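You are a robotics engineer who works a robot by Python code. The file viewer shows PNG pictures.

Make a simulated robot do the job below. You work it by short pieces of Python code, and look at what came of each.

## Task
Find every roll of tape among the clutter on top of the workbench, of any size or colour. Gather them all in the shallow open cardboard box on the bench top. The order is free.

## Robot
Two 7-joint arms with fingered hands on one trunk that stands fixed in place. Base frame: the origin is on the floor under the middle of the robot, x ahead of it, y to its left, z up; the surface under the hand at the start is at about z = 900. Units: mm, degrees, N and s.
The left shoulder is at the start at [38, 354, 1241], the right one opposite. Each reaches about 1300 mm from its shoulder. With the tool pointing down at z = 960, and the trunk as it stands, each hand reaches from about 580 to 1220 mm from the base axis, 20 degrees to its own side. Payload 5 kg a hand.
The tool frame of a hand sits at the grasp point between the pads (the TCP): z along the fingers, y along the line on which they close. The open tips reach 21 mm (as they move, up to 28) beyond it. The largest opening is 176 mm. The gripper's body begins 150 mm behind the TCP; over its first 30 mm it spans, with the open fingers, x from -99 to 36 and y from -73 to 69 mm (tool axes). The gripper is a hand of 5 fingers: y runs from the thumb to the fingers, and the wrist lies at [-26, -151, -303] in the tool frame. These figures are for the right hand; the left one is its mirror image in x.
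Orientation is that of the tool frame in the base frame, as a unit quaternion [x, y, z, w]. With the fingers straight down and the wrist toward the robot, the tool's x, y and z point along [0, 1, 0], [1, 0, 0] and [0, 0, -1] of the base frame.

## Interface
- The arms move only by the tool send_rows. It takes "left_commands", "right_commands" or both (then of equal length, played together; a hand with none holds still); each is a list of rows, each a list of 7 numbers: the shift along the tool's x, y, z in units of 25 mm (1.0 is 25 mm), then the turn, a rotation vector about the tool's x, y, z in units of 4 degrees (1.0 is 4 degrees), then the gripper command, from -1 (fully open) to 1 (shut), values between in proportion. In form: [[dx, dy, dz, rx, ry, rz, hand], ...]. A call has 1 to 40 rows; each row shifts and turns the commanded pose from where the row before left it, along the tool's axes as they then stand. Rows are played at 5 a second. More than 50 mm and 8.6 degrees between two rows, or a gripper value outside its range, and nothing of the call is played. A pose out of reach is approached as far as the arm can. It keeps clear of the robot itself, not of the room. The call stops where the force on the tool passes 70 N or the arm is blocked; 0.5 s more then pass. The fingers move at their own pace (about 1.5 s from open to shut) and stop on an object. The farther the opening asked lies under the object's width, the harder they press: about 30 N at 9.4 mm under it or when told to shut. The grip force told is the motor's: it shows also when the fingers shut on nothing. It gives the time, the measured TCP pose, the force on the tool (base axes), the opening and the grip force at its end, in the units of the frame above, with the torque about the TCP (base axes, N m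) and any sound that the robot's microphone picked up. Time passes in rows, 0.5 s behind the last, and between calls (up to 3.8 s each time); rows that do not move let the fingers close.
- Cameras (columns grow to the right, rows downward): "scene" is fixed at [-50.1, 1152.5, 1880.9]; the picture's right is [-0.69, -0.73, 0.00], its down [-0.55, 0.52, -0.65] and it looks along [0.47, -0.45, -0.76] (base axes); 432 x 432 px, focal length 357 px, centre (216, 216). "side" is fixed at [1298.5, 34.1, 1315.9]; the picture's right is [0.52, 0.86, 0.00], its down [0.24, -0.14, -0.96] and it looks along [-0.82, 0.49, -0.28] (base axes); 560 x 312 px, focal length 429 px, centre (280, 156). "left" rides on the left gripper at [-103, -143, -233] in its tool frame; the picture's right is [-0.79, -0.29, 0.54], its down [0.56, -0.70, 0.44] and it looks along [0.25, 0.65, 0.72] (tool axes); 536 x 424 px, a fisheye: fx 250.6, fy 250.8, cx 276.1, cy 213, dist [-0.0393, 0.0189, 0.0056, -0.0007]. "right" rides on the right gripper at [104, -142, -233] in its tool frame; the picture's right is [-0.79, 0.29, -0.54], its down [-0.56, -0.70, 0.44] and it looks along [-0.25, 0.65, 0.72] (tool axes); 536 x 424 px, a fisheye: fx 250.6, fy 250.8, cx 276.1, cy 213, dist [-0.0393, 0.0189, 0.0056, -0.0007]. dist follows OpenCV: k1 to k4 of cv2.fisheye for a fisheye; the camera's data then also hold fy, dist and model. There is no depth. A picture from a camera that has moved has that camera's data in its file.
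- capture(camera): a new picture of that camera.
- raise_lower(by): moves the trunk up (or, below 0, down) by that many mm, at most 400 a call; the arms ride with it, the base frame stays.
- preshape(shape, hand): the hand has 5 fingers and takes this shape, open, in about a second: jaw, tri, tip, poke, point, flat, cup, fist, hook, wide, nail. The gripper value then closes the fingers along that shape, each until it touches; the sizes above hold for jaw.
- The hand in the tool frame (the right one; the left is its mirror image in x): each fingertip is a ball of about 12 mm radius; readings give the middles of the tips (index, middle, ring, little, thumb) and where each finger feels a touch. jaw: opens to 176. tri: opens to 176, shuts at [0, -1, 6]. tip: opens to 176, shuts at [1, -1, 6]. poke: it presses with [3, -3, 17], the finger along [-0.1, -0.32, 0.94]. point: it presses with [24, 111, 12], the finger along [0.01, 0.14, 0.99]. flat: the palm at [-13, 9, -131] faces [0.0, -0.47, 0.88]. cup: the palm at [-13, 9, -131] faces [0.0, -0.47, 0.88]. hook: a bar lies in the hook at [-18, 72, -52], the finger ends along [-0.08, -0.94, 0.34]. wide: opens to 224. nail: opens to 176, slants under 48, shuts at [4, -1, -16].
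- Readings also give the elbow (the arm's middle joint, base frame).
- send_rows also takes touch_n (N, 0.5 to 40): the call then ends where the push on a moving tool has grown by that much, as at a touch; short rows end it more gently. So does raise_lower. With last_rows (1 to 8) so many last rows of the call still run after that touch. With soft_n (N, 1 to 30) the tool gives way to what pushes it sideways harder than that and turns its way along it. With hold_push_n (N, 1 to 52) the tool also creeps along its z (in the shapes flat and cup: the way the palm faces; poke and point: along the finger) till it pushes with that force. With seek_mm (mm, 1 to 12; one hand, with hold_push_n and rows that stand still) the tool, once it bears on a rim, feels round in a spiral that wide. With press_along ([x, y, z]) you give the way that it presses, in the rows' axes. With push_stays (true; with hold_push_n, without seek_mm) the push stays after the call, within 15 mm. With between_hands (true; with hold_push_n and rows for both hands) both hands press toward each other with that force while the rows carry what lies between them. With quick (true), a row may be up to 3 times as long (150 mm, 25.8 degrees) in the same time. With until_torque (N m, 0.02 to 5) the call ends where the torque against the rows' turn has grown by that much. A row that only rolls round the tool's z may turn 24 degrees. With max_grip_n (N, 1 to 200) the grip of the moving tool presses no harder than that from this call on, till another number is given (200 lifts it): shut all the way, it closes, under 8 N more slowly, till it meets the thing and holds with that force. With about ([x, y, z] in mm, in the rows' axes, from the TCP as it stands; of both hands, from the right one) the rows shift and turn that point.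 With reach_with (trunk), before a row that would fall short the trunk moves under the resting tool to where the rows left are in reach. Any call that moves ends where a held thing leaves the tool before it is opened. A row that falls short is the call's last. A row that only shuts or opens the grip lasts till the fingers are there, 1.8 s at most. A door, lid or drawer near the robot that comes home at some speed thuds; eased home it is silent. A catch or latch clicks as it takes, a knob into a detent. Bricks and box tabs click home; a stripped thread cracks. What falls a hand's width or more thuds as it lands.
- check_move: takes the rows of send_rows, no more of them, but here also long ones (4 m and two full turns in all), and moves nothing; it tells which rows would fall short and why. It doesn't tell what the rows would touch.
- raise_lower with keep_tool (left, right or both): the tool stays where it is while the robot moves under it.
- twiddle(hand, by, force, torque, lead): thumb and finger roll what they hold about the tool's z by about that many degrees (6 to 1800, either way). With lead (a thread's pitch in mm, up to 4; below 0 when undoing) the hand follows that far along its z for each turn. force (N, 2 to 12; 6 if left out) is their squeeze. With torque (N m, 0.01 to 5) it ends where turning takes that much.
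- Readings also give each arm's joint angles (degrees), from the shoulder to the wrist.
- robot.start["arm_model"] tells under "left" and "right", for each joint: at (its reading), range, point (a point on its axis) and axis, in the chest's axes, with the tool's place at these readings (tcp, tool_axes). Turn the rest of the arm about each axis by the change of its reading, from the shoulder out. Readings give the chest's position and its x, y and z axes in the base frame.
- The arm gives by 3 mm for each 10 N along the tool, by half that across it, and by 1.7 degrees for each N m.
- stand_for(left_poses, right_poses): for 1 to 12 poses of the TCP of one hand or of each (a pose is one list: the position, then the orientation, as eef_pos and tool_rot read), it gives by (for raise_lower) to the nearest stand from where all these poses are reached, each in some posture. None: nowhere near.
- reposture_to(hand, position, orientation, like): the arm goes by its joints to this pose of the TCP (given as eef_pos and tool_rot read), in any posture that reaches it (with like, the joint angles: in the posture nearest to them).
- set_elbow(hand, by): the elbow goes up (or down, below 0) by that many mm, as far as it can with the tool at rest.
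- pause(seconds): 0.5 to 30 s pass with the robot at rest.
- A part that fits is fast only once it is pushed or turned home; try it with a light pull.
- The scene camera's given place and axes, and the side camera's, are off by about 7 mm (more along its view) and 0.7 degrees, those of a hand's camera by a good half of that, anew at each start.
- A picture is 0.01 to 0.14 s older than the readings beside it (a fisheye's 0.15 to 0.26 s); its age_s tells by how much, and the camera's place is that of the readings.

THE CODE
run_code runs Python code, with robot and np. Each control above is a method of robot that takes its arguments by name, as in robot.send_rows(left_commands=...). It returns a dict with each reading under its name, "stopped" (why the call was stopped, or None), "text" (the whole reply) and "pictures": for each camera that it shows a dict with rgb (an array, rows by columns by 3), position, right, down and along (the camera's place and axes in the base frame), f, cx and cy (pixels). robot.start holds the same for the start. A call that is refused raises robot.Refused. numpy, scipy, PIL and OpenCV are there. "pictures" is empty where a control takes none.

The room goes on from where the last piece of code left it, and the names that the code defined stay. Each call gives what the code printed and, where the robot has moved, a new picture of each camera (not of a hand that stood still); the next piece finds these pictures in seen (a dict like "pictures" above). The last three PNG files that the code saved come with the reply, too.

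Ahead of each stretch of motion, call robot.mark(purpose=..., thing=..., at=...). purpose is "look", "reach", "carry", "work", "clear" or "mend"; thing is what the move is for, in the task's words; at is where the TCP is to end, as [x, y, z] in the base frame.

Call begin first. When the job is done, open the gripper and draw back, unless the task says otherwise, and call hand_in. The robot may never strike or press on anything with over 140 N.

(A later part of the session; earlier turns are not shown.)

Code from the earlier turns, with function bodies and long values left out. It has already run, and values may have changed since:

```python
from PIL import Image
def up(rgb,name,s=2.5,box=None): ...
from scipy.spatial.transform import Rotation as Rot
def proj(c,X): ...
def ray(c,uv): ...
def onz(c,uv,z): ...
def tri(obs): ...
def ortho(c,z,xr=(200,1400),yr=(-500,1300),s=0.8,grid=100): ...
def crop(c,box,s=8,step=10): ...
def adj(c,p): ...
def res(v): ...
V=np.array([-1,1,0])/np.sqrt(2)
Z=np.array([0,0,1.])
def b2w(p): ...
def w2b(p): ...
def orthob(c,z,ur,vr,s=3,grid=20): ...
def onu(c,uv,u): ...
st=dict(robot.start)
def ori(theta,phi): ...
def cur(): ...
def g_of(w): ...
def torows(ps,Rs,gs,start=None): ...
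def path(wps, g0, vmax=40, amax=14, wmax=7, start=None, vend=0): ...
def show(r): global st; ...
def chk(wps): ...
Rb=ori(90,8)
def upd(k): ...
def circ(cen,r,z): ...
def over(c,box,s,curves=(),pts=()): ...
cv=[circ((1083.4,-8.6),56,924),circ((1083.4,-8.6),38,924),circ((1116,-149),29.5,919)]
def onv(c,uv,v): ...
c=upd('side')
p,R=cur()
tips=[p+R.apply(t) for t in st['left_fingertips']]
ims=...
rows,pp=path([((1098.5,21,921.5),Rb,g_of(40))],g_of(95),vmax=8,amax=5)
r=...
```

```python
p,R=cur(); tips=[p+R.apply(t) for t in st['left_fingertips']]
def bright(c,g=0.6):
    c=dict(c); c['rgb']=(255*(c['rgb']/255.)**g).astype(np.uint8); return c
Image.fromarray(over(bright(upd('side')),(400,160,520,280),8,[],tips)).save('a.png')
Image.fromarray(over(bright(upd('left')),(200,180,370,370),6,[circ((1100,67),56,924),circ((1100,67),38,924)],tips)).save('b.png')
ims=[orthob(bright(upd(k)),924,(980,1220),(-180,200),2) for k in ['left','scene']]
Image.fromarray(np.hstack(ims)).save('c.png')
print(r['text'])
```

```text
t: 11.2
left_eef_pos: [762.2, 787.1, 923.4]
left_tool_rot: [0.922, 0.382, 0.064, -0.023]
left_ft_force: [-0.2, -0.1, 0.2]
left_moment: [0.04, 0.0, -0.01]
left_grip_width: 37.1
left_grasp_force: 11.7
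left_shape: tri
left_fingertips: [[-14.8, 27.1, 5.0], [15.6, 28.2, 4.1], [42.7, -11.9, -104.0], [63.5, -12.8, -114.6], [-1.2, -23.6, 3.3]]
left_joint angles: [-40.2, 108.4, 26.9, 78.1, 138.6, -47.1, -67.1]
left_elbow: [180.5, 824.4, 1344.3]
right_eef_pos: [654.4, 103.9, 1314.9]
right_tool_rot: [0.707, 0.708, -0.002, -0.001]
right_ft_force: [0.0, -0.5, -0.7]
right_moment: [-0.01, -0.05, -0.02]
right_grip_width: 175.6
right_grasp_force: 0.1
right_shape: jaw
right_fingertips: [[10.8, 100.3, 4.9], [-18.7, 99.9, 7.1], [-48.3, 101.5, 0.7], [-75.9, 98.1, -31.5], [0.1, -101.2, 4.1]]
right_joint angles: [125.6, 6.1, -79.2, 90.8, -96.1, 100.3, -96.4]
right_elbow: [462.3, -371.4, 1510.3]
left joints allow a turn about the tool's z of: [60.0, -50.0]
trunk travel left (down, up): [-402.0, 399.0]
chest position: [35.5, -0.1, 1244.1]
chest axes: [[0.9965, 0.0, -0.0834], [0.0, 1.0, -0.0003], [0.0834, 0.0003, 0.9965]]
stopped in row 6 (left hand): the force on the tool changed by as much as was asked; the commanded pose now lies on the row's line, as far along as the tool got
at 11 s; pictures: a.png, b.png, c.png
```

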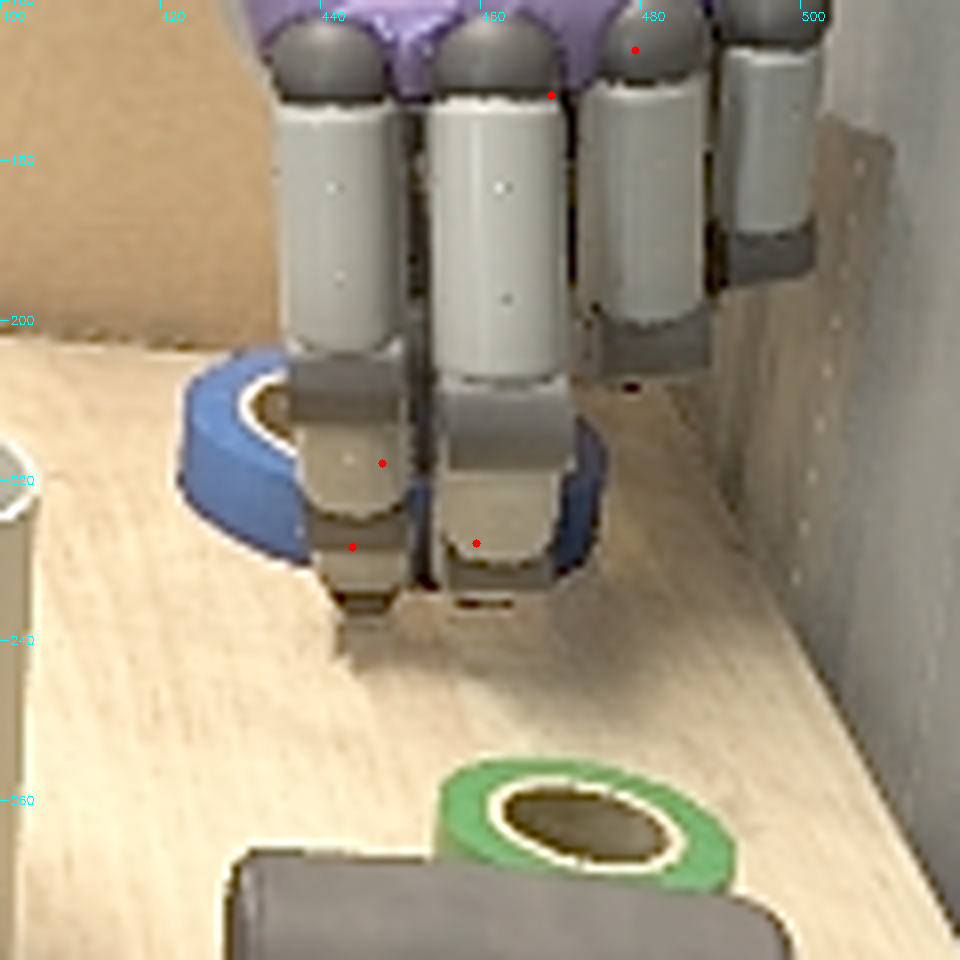

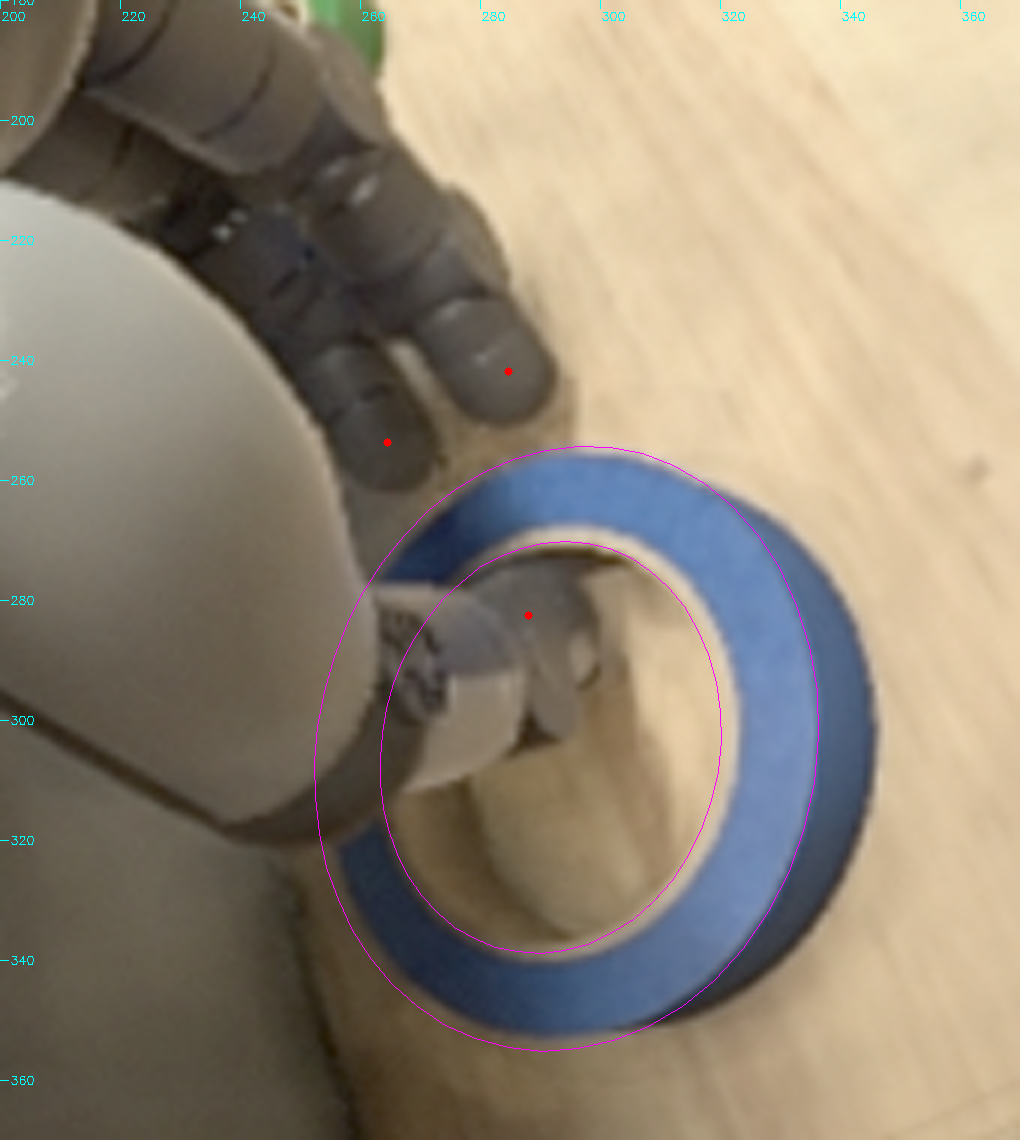

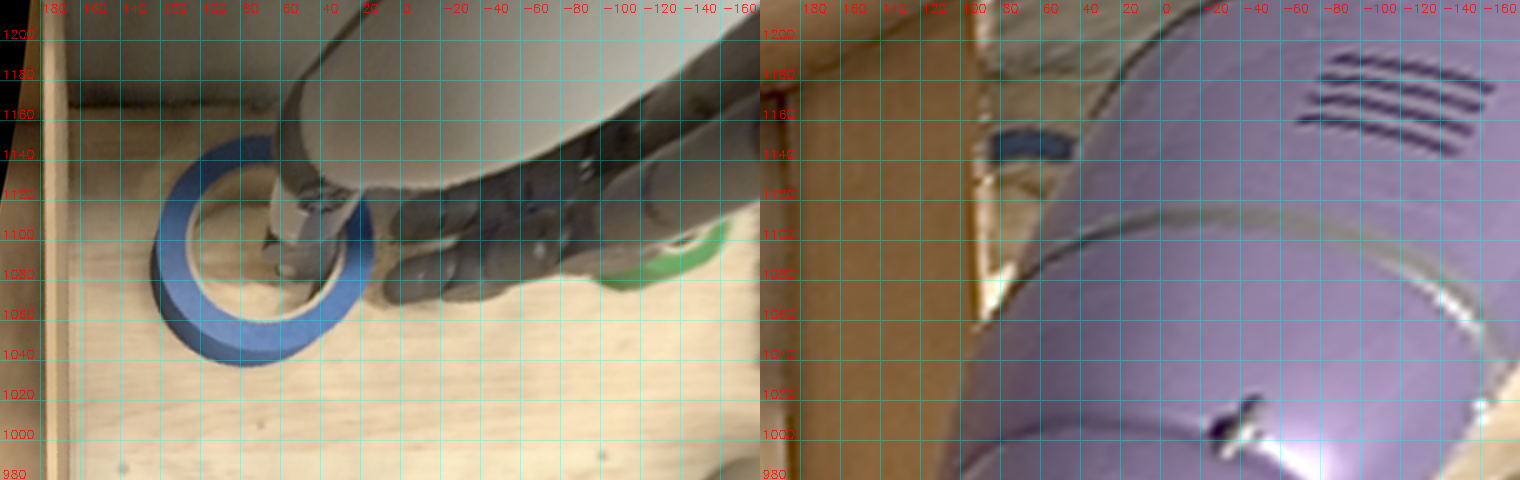

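```python
Rb2=ori(90,4.5)
rows,pp=path([((1097,20.5,918),Rb2,g_of(40))],g_of(40),vmax=6,amax=5,wmax=1.2)
print(len(rows))
r=robot.send_rows(left_commands=rows,touch_n=3); show(r)
```

```text
4
t 12.5 stopped stopped in row 3 (left hand): the force on the tool changed by as much as was asked; the commanded pose now lies on the row's line, as far along as the tool got | tcp(b) [1094.    16.4  924.2] F [0.1, -0.8, 1.2] M [-0.04, 0.02, -0.03] w 38.5 gf 0.2
 tips tool [[-16.4, 33.6, 6.1], [15.2, 32.5, 7.3], [43.9, -12.8, -97.3], [63.5, -13.1, -107.9], [0.1, -32.9, 6.3]]
 tips bench [[1078.4, -17.2, 916.2], [1109.9, -16.1, 918.8], [1126.0, 29.3, 1026.0], [1144.2, 29.6, 1038.9], [1095.0, 49.3, 917.9]]
 q [-40.9, 108.8, 27.4, 77.2, 139.5, -48.0, -67.3] elbow(b) [ 711.  449. 1346.]
   left_shape: tri
   left_touch: [[-22.9, 33.0, 20.8], -, -, -, -]
   left joints allow a turn about the tool's z of: [50.0, -50.0]
   stopped in row 3 (left hand): the force on the tool changed by as much as was asked; the commanded pose now lies on the row's line, as far along as the tool got
at 12 s; pictures: scene, side
```

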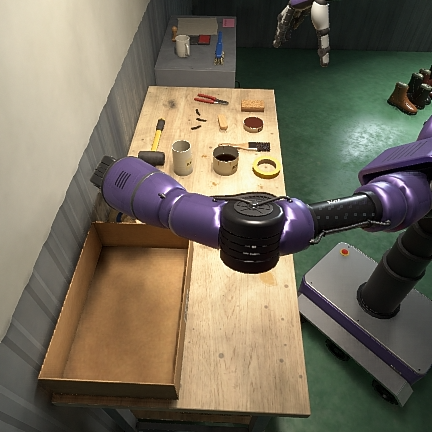

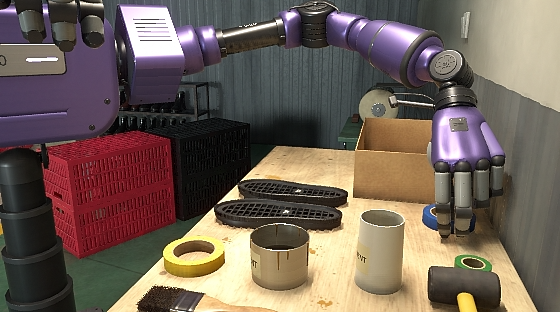

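```python
rows=torows([b2w((1096,19,924.8)),b2w((1097,21.5,924.6))],[ori(90,5.5),Rb2],[g_of(40),g_of(36)])
rows+=[[0,0,0,0,0,0,g_of(w)] for w in (31,26,21)]+[[0,0,0,0,0,0,1]]
r=robot.send_rows(left_commands=rows,max_grip_n=7); show(r)
p,R=cur(); tips=[p+R.apply(t) for t in st['left_fingertips']]
c=robot.capture(camera='left')['pictures']['left']
Image.fromarray(over(bright(c),(200,180,370,370),5,[circ((1098,68),55,924),circ((1098,68),38,924)],tips)).save('b.png')
```

```text
t 16.4 stopped stopped in row 6 (left hand): the held thing left the tool; the commanded pose is now the measured one | tcp(b) [1097.9   19.9  923.8] F [-0.1, 0.7, 1.4] M [-0.01, 0.01, 0.03] w 19.9 gf 4.3
 tips tool [[-15.2, 21.3, 6.1], [15.2, 20.7, 5.8], [45.2, -8.6, -110.0], [64.4, -12.1, -120.3], [0.6, -20.1, 3.5]]
 tips bench [[1083.2, -1.3, 916.5], [1113.5, -0.7, 919.0], [1134.9, 28.1, 1036.8], [1153.3, 31.6, 1048.5], [1098.7, 40.1, 920.4]]
 q [-44.1, 110.5, 29.1, 73.3, 143.1, -51.5, -68.5] elbow(b) [ 722.  433. 1347.]
   left_mean force: [0.01, 0.08, -0.03]
   left_shape: tri
   left_touch: [-, [11.2, 10.2, 6.4], -, -, [-1.2, -7.3, 4.8]]
   left joints allow a turn about the tool's z of: [40.0, -60.0]
   stopped in row 6 (left hand): the held thing left the tool; the commanded pose is now the measured one
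at 16 s; pictures: scene, left, side, b.png
```

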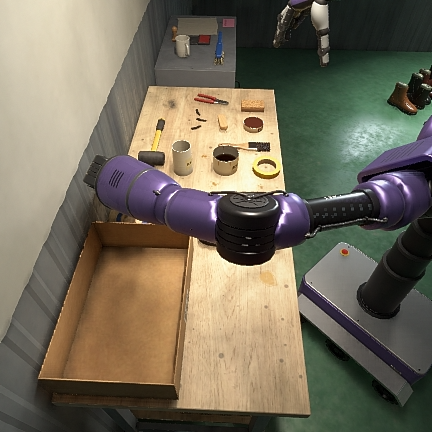

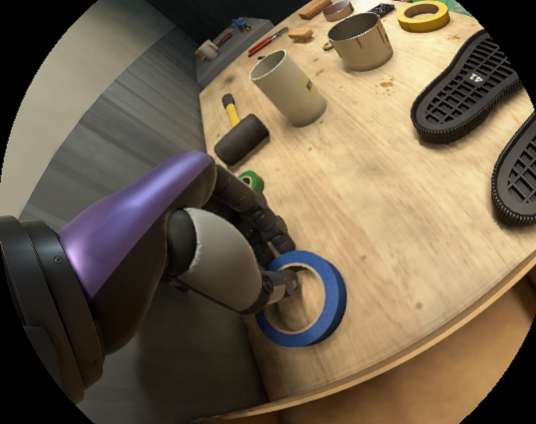

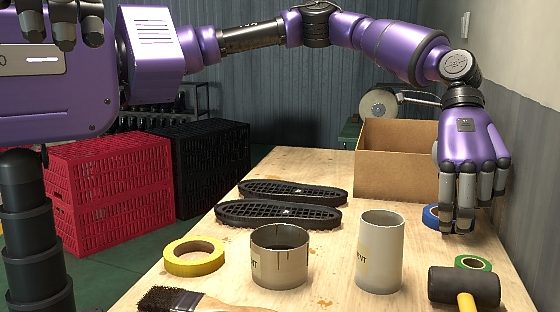

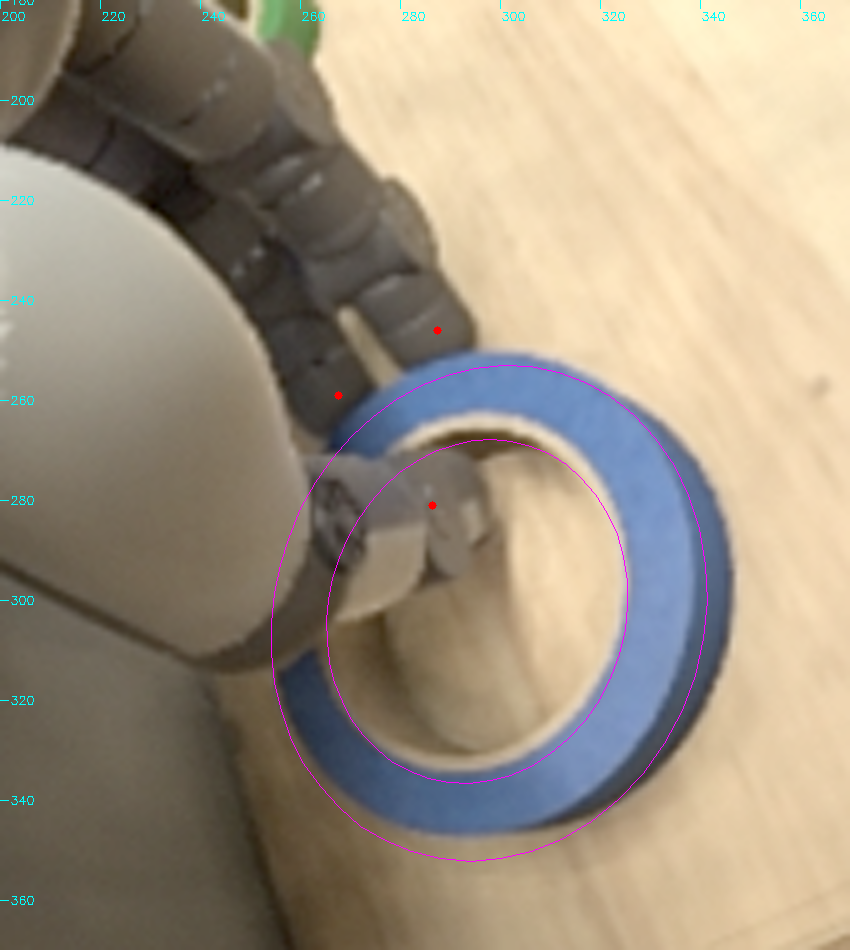

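```python
r=robot.send_rows(left_commands=[[0,0,0,0,0,0,1]]*3,max_grip_n=12); show(r)
p,R=cur(); tips=[p+R.apply(t) for t in st['left_fingertips']]
c=robot.capture(camera='left')['pictures']['left']
Image.fromarray(over(bright(c),(200,180,370,370),5,[circ((1098,65),55,924),circ((1098,65),38,924)],tips)).save('b.png')
```

```text
t 17.5 stopped None | tcp(b) [1097.5   20.2  923.8] F [0.5, -0.9, 0.5] M [-0.01, -0.03, 0.02] w 16.8 gf 9.2
 tips tool [[-15.2, 18.5, 5.4], [15.0, 20.0, 6.1], [44.3, -8.4, -113.8], [64.6, -8.8, -123.8], [-0.9, -18.1, 4.6]]
 tips bench [[1082.8, 1.7, 917.2], [1112.9, 0.2, 918.7], [1133.3, 28.1, 1040.6], [1152.9, 28.5, 1052.0], [1096.9, 38.3, 919.2]]
 q [-44.0, 110.4, 29.1, 73.4, 143.0, -51.4, -68.5] elbow(b) [ 721.  435. 1347.]
   left_mean force: [0.02, -0.18, 0.0]
   left_shape: tri
   left_touch: [[-15.6, 9.1, 5.7], [10.0, 10.2, 5.7], -, -, [-0.9, -6.0, 3.1]]
   left joints allow a turn about the tool's z of: [40.0, -60.0]
at 18 s; pictures: scene, side, b.png
```

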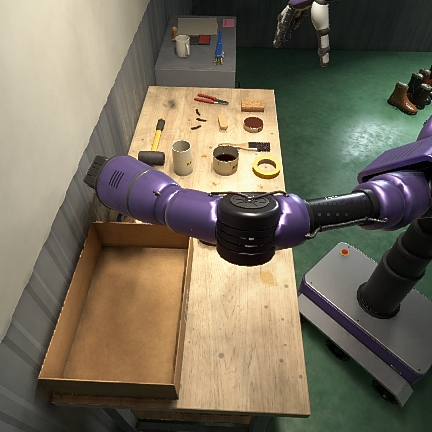

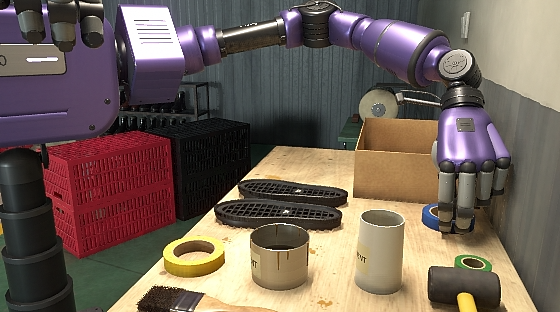

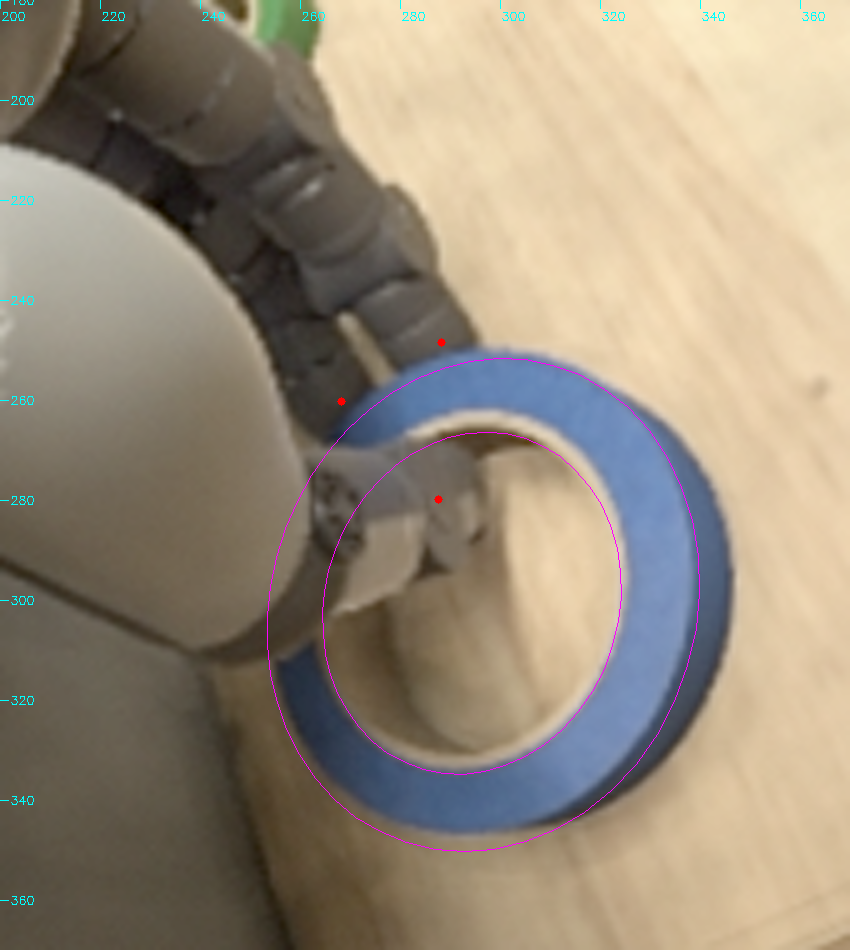

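```python
robot.mark(purpose='carry',thing='blue roll of tape',at=b2w((1040,430,927)).round().tolist())
rows,pp=path([((1096,20,940),Rb2,1),((1085,20,975),Rb2,1)],1,vmax=12,amax=4)
r=robot.send_rows(left_commands=rows); show(r)
```

```text
t 19.5 stopped None | tcp(b) [1085.3   19.4  974.9] F [-0.1, -0.5, -1.2] M [0.02, -0.01, 0.02] w 13.5 gf 12.0
 tips tool [[-15.1, 18.7, 7.5], [15.6, 19.3, 7.9], [44.6, -6.3, -114.2], [64.6, -8.8, -123.8], [0.1, -17.8, 4.4]]
 tips bench [[1070.9, 0.7, 966.3], [1101.5, 0.1, 968.3], [1121.1, 26.2, 1092.2], [1140.3, 28.8, 1103.2], [1085.8, 37.2, 970.5]]
 q [-36.6, 109.0, 27.7, 76.3, 138.7, -54.4, -63.6] elbow(b) [ 707.  454. 1355.]
   left_shape: tri
   left_touch: [[-14.3, 7.9, 7.5], [11.0, 8.5, 6.6], -, -, [-0.1, -7.4, 4.3]]
   left joints allow a turn about the tool's z of: [60.0, -60.0]
at 19 s; pictures: scene, left, side
```

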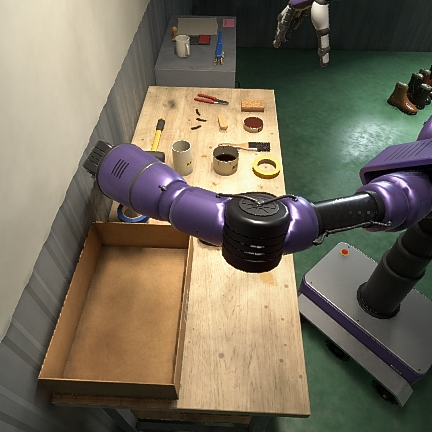

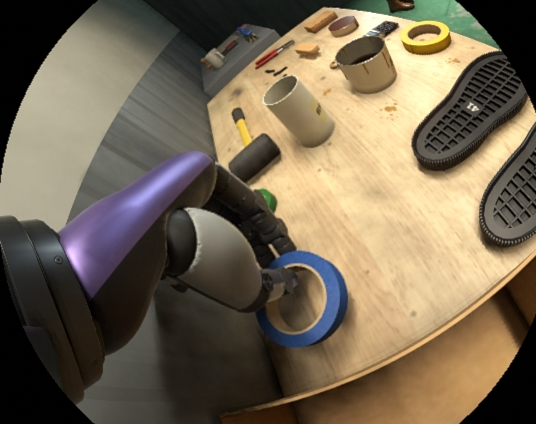

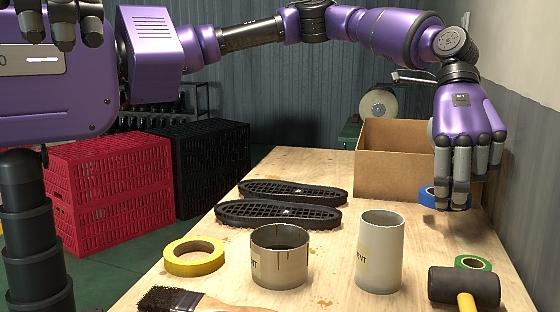

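```python
rows,pp=path([((1062,35,1075),Rb2,1),((1050,130,1105),Rb2,1),((1042,340,1095),Rb2,1),((1040,425,1030),Rb2,1),((1040,430,945),Rb2,1)],1,vmax=36,amax=8)
print(len(rows)); print(pp.round().tolist())
ck=robot.check_move(left_commands=rows)['text']; print(ck)
assert ck.startswith('every row')
r=robot.send_rows(left_commands=rows); show(r)
if not r['stopped']:
    rows,pp=path([((1040,430,922),Rb2,1)],1,vmax=4,amax=4,vend=3)
    r=robot.send_rows(left_commands=rows,touch_n=3); show(r)
```

```text
22
[[1084.0, 19.0, 979.0], [1082.0, 20.0, 991.0], [1078.0, 21.0, 1011.0], [1072.0, 24.0, 1037.0], [1064.0, 32.0, 1069.0], [1057.0, 58.0, 1090.0], [1053.0, 91.0, 1100.0], [1050.0, 125.0, 1105.0], [1048.0, 160.0, 1105.0], [1047.0, 195.0, 1104.0], [1045.0, 230.0, 1103.0], [1044.0, 265.0, 1101.0], [1043.0, 300.0, 1099.0], [1042.0, 335.0, 1096.0], [1041.0, 368.0, 1086.0], [1041.0, 398.0, 1068.0], [1040.0, 421.0, 1042.0], [1040.0, 427.0, 1009.0], [1040.0, 429.0, 981.0], [1040.0, 430.0, 962.0], [1040.0, 430.0, 950.0], [1040.0, 430.0, 945.0]]
every row is in reach
left fingertips at the last pose, as now bent (base frame): [[434.0, 1017.0, 938.0], [456.0, 1037.0, 940.0], [452.0, 1069.0, 1063.0], [465.0, 1085.0, 1074.0], [420.0, 1053.0, 941.0]]
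t 24.3 stopped None | tcp(b) [1040.2  431.4  947.4] F [0.1, 0.0, -0.8] M [-0.08, -0.08, 0.0] w 12.1 gf 11.9
 tips tool [[-15.2, 18.3, 6.0], [15.6, 19.3, 7.9], [44.6, -6.3, -114.2], [64.6, -8.8, -123.8], [0.1, -17.8, 4.4]]
 tips bench [[1025.4, 413.2, 940.2], [1056.3, 412.1, 940.6], [1076.1, 436.9, 1064.7], [1095.3, 439.2, 1075.8], [1040.7, 449.2, 943.1]]
 q [-9.3, 68.5, 54.5, 67.5, 90.7, -105.3, -77.2] elbow(b) [ 600.  569. 1084.]
   left_shape: tri
   left_touch: [[-14.2, 8.3, 6.9], [11.8, 9.4, 6.9], -, -, [-1.3, -7.0, 4.5]]
   left joints allow a turn about the tool's z of: [90.0, -180.0]
t 26.2 stopped stopped in row 7 (left hand): the force on the tool changed by as much as was asked; the commanded pose now lies on the row's line, as far along as the tool got | tcp(b) [1039.8  430.6  926.7] F [0.0, 0.2, -0.6] M [0.01, 0.05, 0.02] w 12.0 gf 12.1
 tips tool [[-15.2, 18.3, 6.0], [15.6, 19.3, 7.9], [44.6, -6.3, -114.2], [64.6, -8.8, -123.8], [0.1, -17.8, 4.4]]
 tips bench [[1025.3, 412.1, 919.5], [1056.1, 411.4, 920.1], [1074.9, 437.3, 1044.1], [1094.0, 440.0, 1055.3], [1040.1, 448.4, 922.3]]
 q [-9.5, 66.9, 54.4, 68.0, 89.9, -104.0, -77.7] elbow(b) [ 598.  573. 1072.]
   left_shape: tri
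   left_touch: [[-13.6, 8.4, 6.8], [11.3, 10.1, 6.9], -, -, [-1.2, -7.8, 5.4]]
   left joints allow a turn about the tool's z of: [30.0, -190.0]
   stopped in row 7 (left hand): the force on the tool changed by as much as was asked; the commanded pose now lies on the row's line, as far along as the tool got
at 26 s; pictures: scene, left, side
```

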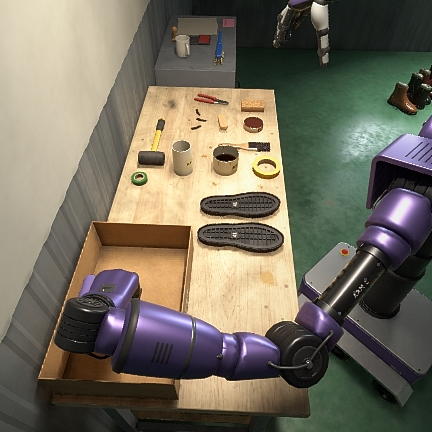

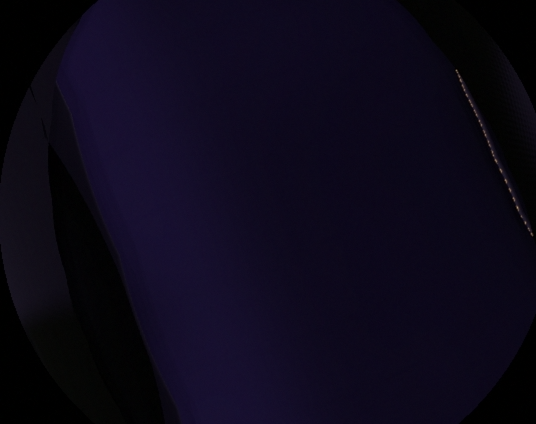

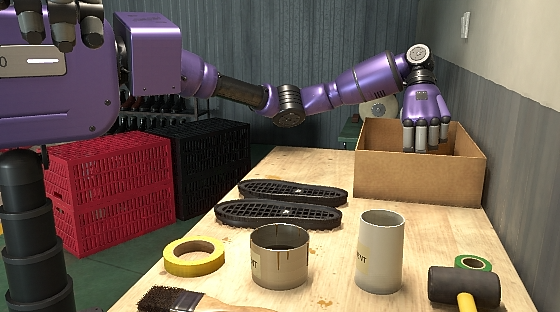

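```python
AM=robot.start['arm_model']['left']
pt=np.array(AM['point']); ax=np.array(AM['axis']); q0=np.array(AM['at']); rng=np.array(AM['range'])
def fk(q):
    CA=np.array(st['chest axes']).T; CP=np.array(st['chest position'])
    Rm=np.eye(3); t=np.zeros(3); P_=[];A_=[]
    for i in range(7):
        P_.append(CP+CA@(Rm@pt[i]+t)); A_.append(CA@Rm@ax[i])
        Ri=Rot.from_rotvec(ax[i]/np.linalg.norm(ax[i])*np.radians(q[i]-q0[i])).as_matrix()
        t=t+Rm@(pt[i]-Ri@pt[i]); Rm=Rm@Ri
    return CP+CA@(Rm@np.array(AM['tcp'])+t),Rot.from_matrix(CA@Rm@np.array(AM['tool_axes']).T),np.array(P_),np.array(A_)
def ik(q,p,R,n=12):
    q=np.array(q,float)
    for i in range(n):
        x,Q,P_,A_=fk(q); J=np.vstack([np.cross(A_,x-P_).T/1000,A_.T])
        e=np.r_[(p-x)/1000,(R*Q.inv()).as_rotvec()]; q+=np.degrees(np.linalg.pinv(J)@e)
    return q
def sim(q,rows,start):
    p,R=start; out=[]
    for w in rows:
        p=p+R.apply(np.array(w[:3])*25); R=R*Rot.from_rotvec(np.radians(np.array(w[3:6])*4)); q=ik(q,p,R,4)
        out.append((w2b(p).round().tolist(),w2b(fk(q)[2][3]).round().tolist(),q.round().tolist()))
    return q,out
q=np.array(st['left_joint angles']); print(w2b(fk(q)[0]),w2b(fk(q)[2][3]))
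s0=(b2w((1085.3,19.4,974.9)),Rb2)
rows,pp=path([((1062,35,1075),Rb2,1),((1050,130,1105),Rb2,1),((1042,340,1095),Rb2,1),((1040,425,1030),Rb2,1),((1040,430,945),Rb2,1)],1,vmax=36,amax=8,start=s0)
qq,out=sim([-36.6,109.0,27.7,76.3,138.7,-54.4,-63.6],rows,s0)
for o in out[::3]: print(o)
Ry=ori(90,0)
rows,pp=path([((1038,428,1000),Rb2,0),((1010,385,1085),Rb2,0),((880,170,1100),ori(90,3),0),((680,-170,1060),Ry,0),((617,-277,965),Ry,0)],0,vmax=42,amax=10)
qq,out=sim(q,rows,cur()); print()
for o in out[::2]: print(o)
```

```text
[1030.5920548   439.44689758  935.40594155] [ 596.43760156  568.94451214 1072.03592577]
([1084.0, 19.0, 979.0], [715.0, 433.0, 1362.0], [-40.0, 111.0, 29.0, 74.0, 141.0, -55.0, -65.0])
([1072.0, 24.0, 1037.0], [703.0, 447.0, 1377.0], [-33.0, 111.0, 28.0, 75.0, 138.0, -59.0, -61.0])
([1053.0, 91.0, 1100.0], [675.0, 501.0, 1362.0], [-18.0, 105.0, 24.0, 77.0, 131.0, -69.0, -57.0])
([1047.0, 195.0, 1104.0], [655.0, 548.0, 1275.0], [-1.0, 93.0, 22.0, 76.0, 118.0, -83.0, -57.0])
([1043.0, 300.0, 1099.0], [651.0, 550.0, 1183.0], [7.0, 81.0, 33.0, 72.0, 102.0, -100.0, -60.0])
([1041.0, 398.0, 1068.0], [642.0, 550.0, 1141.0], [5.0, 75.0, 45.0, 67.0, 92.0, -110.0, -69.0])
([1040.0, 429.0, 981.0], [626.0, 548.0, 1088.0], [2.0, 69.0, 50.0, 66.0, 86.0, -109.0, -76.0])
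([1040.0, 430.0, 945.0], [618.0, 546.0, 1069.0], [1.0, 67.0, 50.0, 66.0, 85.0, -108.0, -77.0])

([1040.0, 431.0, 933.0], [605.0, 566.0, 1082.0], [-8.0, 68.0, 51.0, 66.0, 91.0, -103.0, -78.0])
([1039.0, 429.0, 973.0], [613.0, 567.0, 1103.0], [-8.0, 71.0, 52.0, 66.0, 92.0, -105.0, -76.0])
([1030.0, 415.0, 1046.0], [624.0, 567.0, 1133.0], [-6.0, 74.0, 54.0, 68.0, 94.0, -108.0, -71.0])
([996.0, 362.0, 1089.0], [623.0, 566.0, 1128.0], [-6.0, 74.0, 55.0, 78.0, 96.0, -109.0, -60.0])
([953.0, 292.0, 1096.0], [619.0, 564.0, 1111.0], [-5.0, 72.0, 54.0, 90.0, 99.0, -107.0, -50.0])
([911.0, 221.0, 1099.0], [619.0, 563.0, 1107.0], [-5.0, 72.0, 50.0, 99.0, 101.0, -103.0, -40.0])
([869.0, 151.0, 1100.0], [624.0, 562.0, 1119.0], [-5.0, 73.0, 46.0, 107.0, 103.0, -97.0, -31.0])
([827.0, 80.0, 1097.0], [635.0, 561.0, 1151.0], [-5.0, 77.0, 40.0, 114.0, 104.0, -88.0, -23.0])
([785.0, 9.0, 1091.0], [649.0, 557.0, 1215.0], [-5.0, 85.0, 32.0, 119.0, 106.0, -76.0, -16.0])
([744.0, -61.0, 1082.0], [661.0, 534.0, 1317.0], [-9.0, 98.0, 27.0, 122.0, 110.0, -61.0, -10.0])
([703.0, -131.0, 1069.0], [673.0, 477.0, 1411.0], [-17.0, 111.0, 28.0, 125.0, 111.0, -47.0, -4.0])
([663.0, -199.0, 1046.0], [683.0, 397.0, 1475.0], [-25.0, 123.0, 31.0, 126.0, 109.0, -35.0, 6.0])
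([634.0, -249.0, 998.0], [688.0, 312.0, 1511.0], [-31.0, 133.0, 30.0, 126.0, 100.0, -25.0, 18.0])
([619.0, -273.0, 969.0], [686.0, 262.0, 1526.0], [-34.0, 139.0, 29.0, 125.0, 92.0, -19.0, 28.0])
at 26 s; pictures: none, as the robot has not moved
```

```python
robot.mark(purpose='clear',thing='blue roll of tape',at=b2w((1038,429,1000)).round().tolist())
r=robot.send_rows(left_commands=[[0,0,0,0,0,0,g_of(42)]]); show(r)
G=g_of(42)
robot.mark(purpose='reach',thing='yellow roll of tape',at=b2w((617,-277,924)).round().tolist())
rows,pp=path([((1038,429,1000),Rb2,G),((1010,385,1085),Rb2,G),((880,170,1100),ori(90,3),G),((680,-170,1060),Ry,G),((617,-277,962),Ry,G)],G,vmax=42,amax=9)
ck=robot.check_move(left_commands=rows)['text']; print(len(rows),ck)
assert ck.startswith('every row')
r=robot.send_rows(left_commands=rows); show(r)
p,R=cur(); tips=[p+R.apply(t) for t in st['left_fingertips']]
```

```text
t 28.6 stopped None | tcp(b) [1040.   428.5  926.4] F [-0.1, -0.5, -0.2] M [0.02, 0.03, 0.01] w 41.0 gf 0.2
 tips tool [[-15.5, 34.0, 7.2], [15.0, 33.5, 7.2], [42.8, -12.3, -96.6], [64.2, -14.6, -107.8], [0.2, -35.4, 5.2]]
 tips bench [[1025.4, 394.4, 917.9], [1055.8, 395.1, 920.4], [1074.8, 441.0, 1026.1], [1095.2, 443.4, 1039.0], [1040.4, 463.9, 921.3]]
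 q [-9.4, 66.8, 54.2, 68.3, 89.9, -103.8, -77.5] elbow(b) [ 597.  570. 1069.]
   left_mean force: [0.08, -0.25, -0.18]
   left_shape: tri
   left joints allow a turn about the tool's z of: [30.0, -190.0]
28 every row is in reach
left fingertips at the last pose, as now bent (base frame): [[642.0, 206.0, 957.0], [663.0, 227.0, 957.0], [651.0, 279.0, 1061.0], [664.0, 296.0, 1072.0], [604.0, 265.0, 959.0]]
t 35.4 stopped None | tcp(b) [ 614.2 -274.5  964.8] F [-0.4, 0.4, 0.8] M [-0.01, -0.02, -0.03] w 40.9 gf 0.1
 tips tool [[-15.5, 34.0, 7.2], [15.0, 33.5, 7.2], [43.1, -11.6, -95.5], [64.2, -14.6, -107.8], [0.2, -35.4, 5.2]]
 tips bench [[598.5, -308.4, 957.7], [629.0, -308.1, 957.8], [657.1, -262.8, 1060.4], [678.2, -259.9, 1072.7], [614.6, -239.1, 959.5]]
 q [-36.1, 133.5, 34.5, 128.3, 85.3, -25.3, 32.9] elbow(b) [ 700.  289. 1494.]
   left_shape: tri
   left joints allow a turn about the tool's z of: [0.0, 0.0]
at 35 s; pictures: scene, left, side
```

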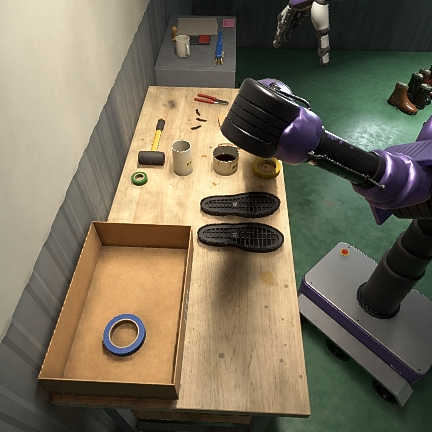

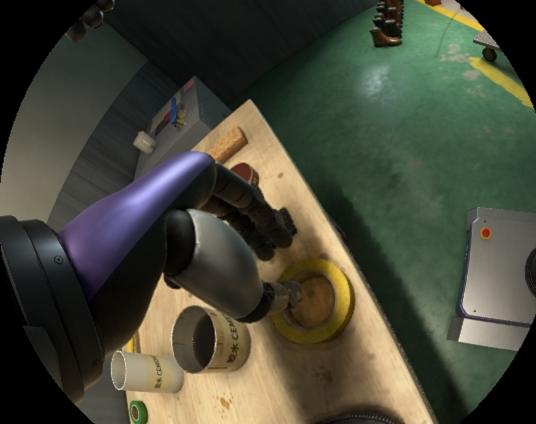

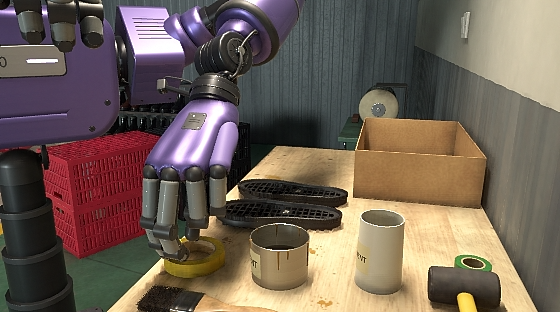

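```python
print(np.degrees((Ry.inv()*R).as_rotvec()))
cv=[circ((617,-232),56,925),circ((617,-232),38,925)]
down=[t-Z*41 for t in tips[:2]+tips[4:]]
Image.fromarray(over(bright(upd('side')),(120,170,320,312),6,cv,tips+down)).save('a.png')
Image.fromarray(over(bright(upd('left')),(200,180,380,370),5,cv,tips+down)).save('b.png')
Image.fromarray(np.hstack([orthob(bright(upd('left')),925,(530,760),(-380,-100),2.5),orthob(upd('scene'),927,(860,1205),(160,640),2.5*230/345)[:575]])).save('c.png')
chk([((617,-277,940),Ry),((617,-277,921),Ry)])
```

```text
[-0.19357091  0.16788316  0.33322257]
every row is in reach
left fingertips at the last pose, as now bent (base frame): [[646.0, 206.0, 913.0], [667.0, 228.0, 913.0], [655.0, 279.0, 1016.0], [667.0, 296.0, 1028.0], [608.0, 265.0, 915.0]]
at 35 s; pictures: scene, side, a.png, b.png, c.png
```

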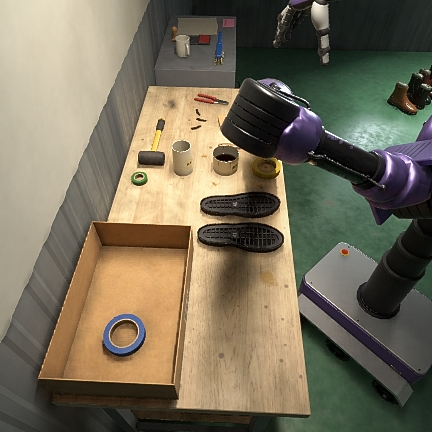

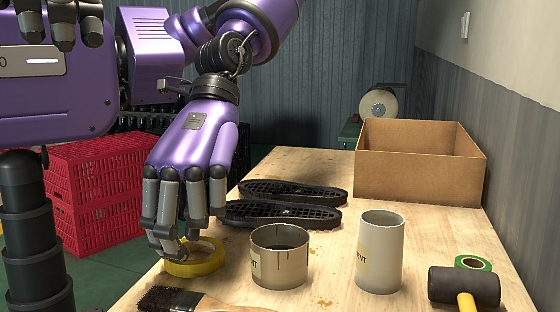

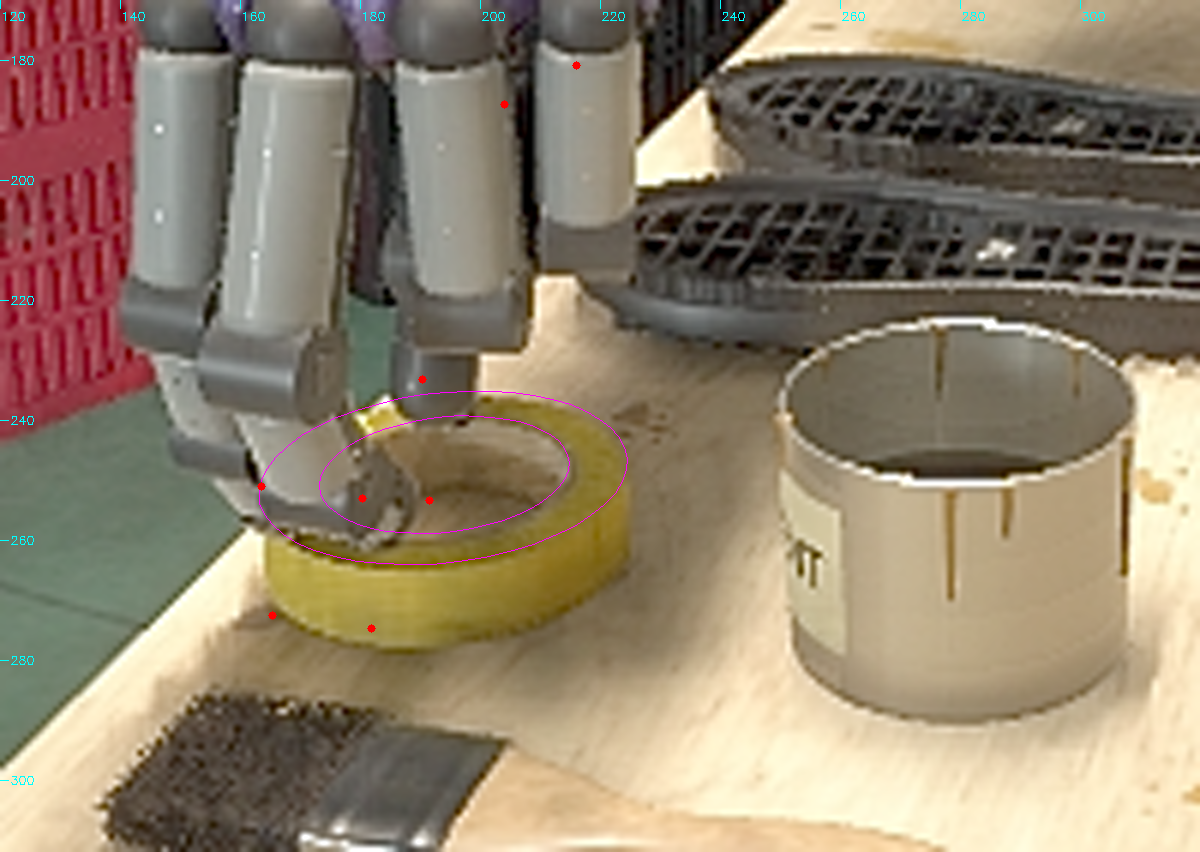

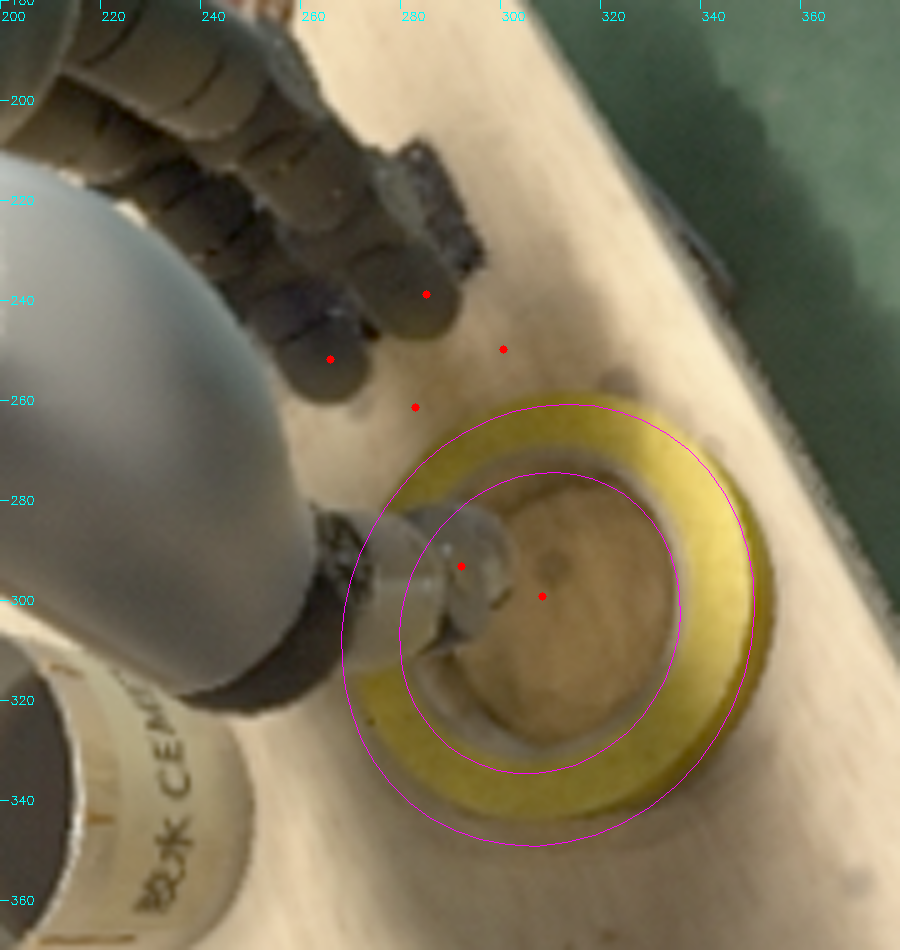

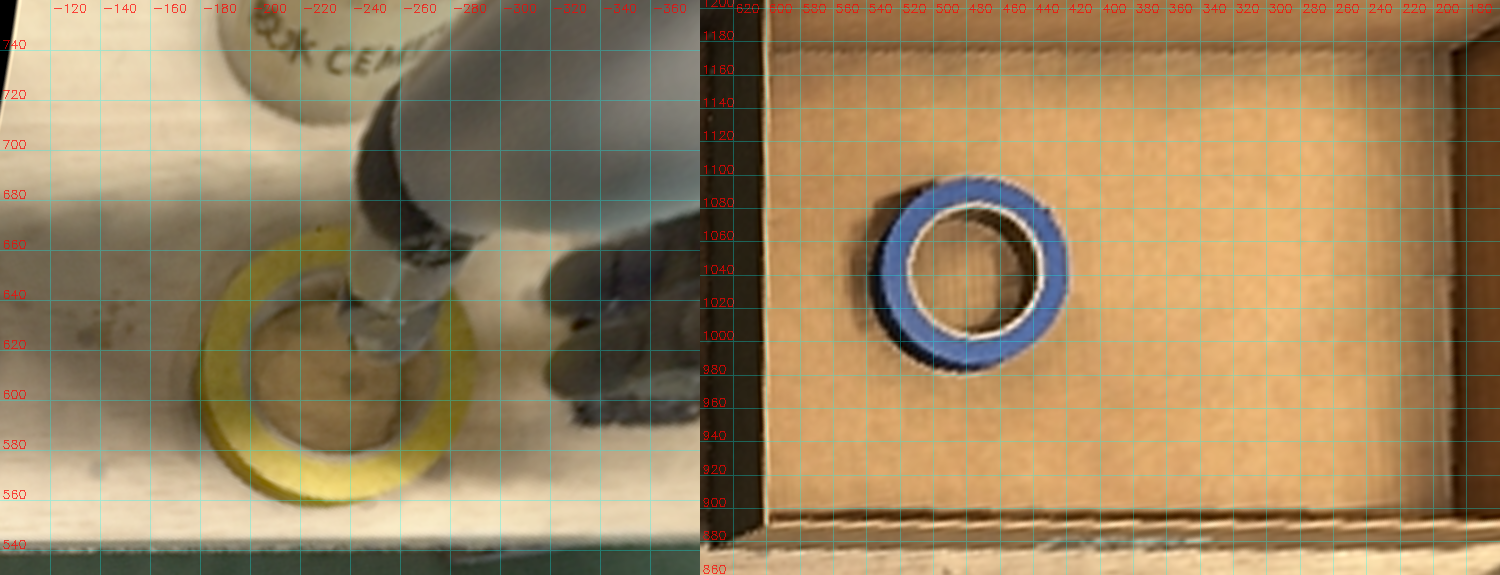

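```python
rows,pp=path([((616,-278,945),Ry,G),((616,-278.5,922.8),Ry,G)],G,vmax=10,amax=5)
r=robot.send_rows(left_commands=rows,touch_n=3); show(r)
if w2b(cur()[0])[2]<926:
    r=robot.send_rows(left_commands=[[0,0,0,0,0,0,g_of(w)] for w in (37,32,27,22,18)]+[[0,0,0,0,0,0,1]],max_grip_n=7); show(r)
    r=robot.send_rows(left_commands=[[0,0,0,0,0,0,1]]*2,max_grip_n=12); show(r)
```

```text
t 37.6 stopped None | tcp(b) [ 615.5 -280.   922.6] F [0.3, -0.4, -0.6] M [-0.02, 0.0, -0.01] w 40.9 gf 0.1
 tips tool [[-15.5, 34.0, 7.2], [15.0, 33.5, 7.2], [43.1, -11.6, -95.5], [64.2, -14.6, -107.8], [0.2, -35.4, 5.2]]
 tips bench [[600.0, -314.0, 915.4], [630.5, -313.5, 915.3], [658.9, -268.5, 1018.0], [680.1, -265.5, 1030.2], [615.6, -244.6, 917.5]]
 q [-41.3, 134.3, 34.5, 127.7, 75.7, -24.0, 40.4] elbow(b) [ 718.  267. 1474.]
   left_shape: tri
   left joints allow a turn about the tool's z of: [0.0, -80.0]
t 41.7 stopped None | tcp(b) [ 616.2 -279.9  923. ] F [-0.6, -0.1, 0.8] M [-0.03, 0.02, 0.04] w 16.5 gf 7.5
 tips tool [[-14.7, 17.9, 6.9], [15.5, 19.5, 5.8], [42.6, -10.9, -111.2], [64.4, -11.1, -119.9], [-0.1, -17.4, 3.3]]
 tips bench [[601.5, -297.9, 916.2], [631.7, -299.4, 917.2], [659.1, -268.9, 1034.1], [681.0, -268.7, 1042.7], [616.1, -262.5, 919.7]]
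 q [-41.3, 134.1, 34.5, 127.7, 75.4, -24.0, 40.5] elbow(b) [ 717.  270. 1475.]
   left_mean force: [0.16, 0.01, -0.06]
   left_shape: tri
   left_touch: [[-12.9, 8.2, 5.5], [10.0, 9.5, 5.3], -, -, [-3.2, -5.9, 4.3]]
   left joints allow a turn about the tool's z of: [0.0, -80.0]
t 42.3 stopped None | tcp(b) [ 616.2 -280.   923.1] F [-0.2, 0.0, -0.2] M [-0.02, -0.04, 0.0] w 14.0 gf 11.2
 tips tool [[-15.4, 17.0, 7.0], [15.0, 17.5, 5.4], [44.3, -8.0, -113.8], [65.4, -10.3, -123.3], [-0.1, -17.4, 3.3]]
 tips bench [[600.8, -297.0, 916.2], [631.2, -297.5, 917.7], [660.8, -271.9, 1036.8], [681.9, -269.5, 1046.2], [616.1, -262.6, 919.8]]
 q [-41.3, 134.1, 34.5, 127.7, 75.4, -23.9, 40.5] elbow(b) [ 717.  270. 1475.]
   left_mean force: [-0.23, 0.0, -0.19]
   left_shape: tri
   left_touch: [[-13.3, 8.1, 6.7], [11.9, 8.2, 6.1], -, -, [-2.2, -5.9, 3.5]]
   left joints allow a turn about the tool's z of: [0.0, -80.0]
at 42 s; pictures: scene, left, side
```

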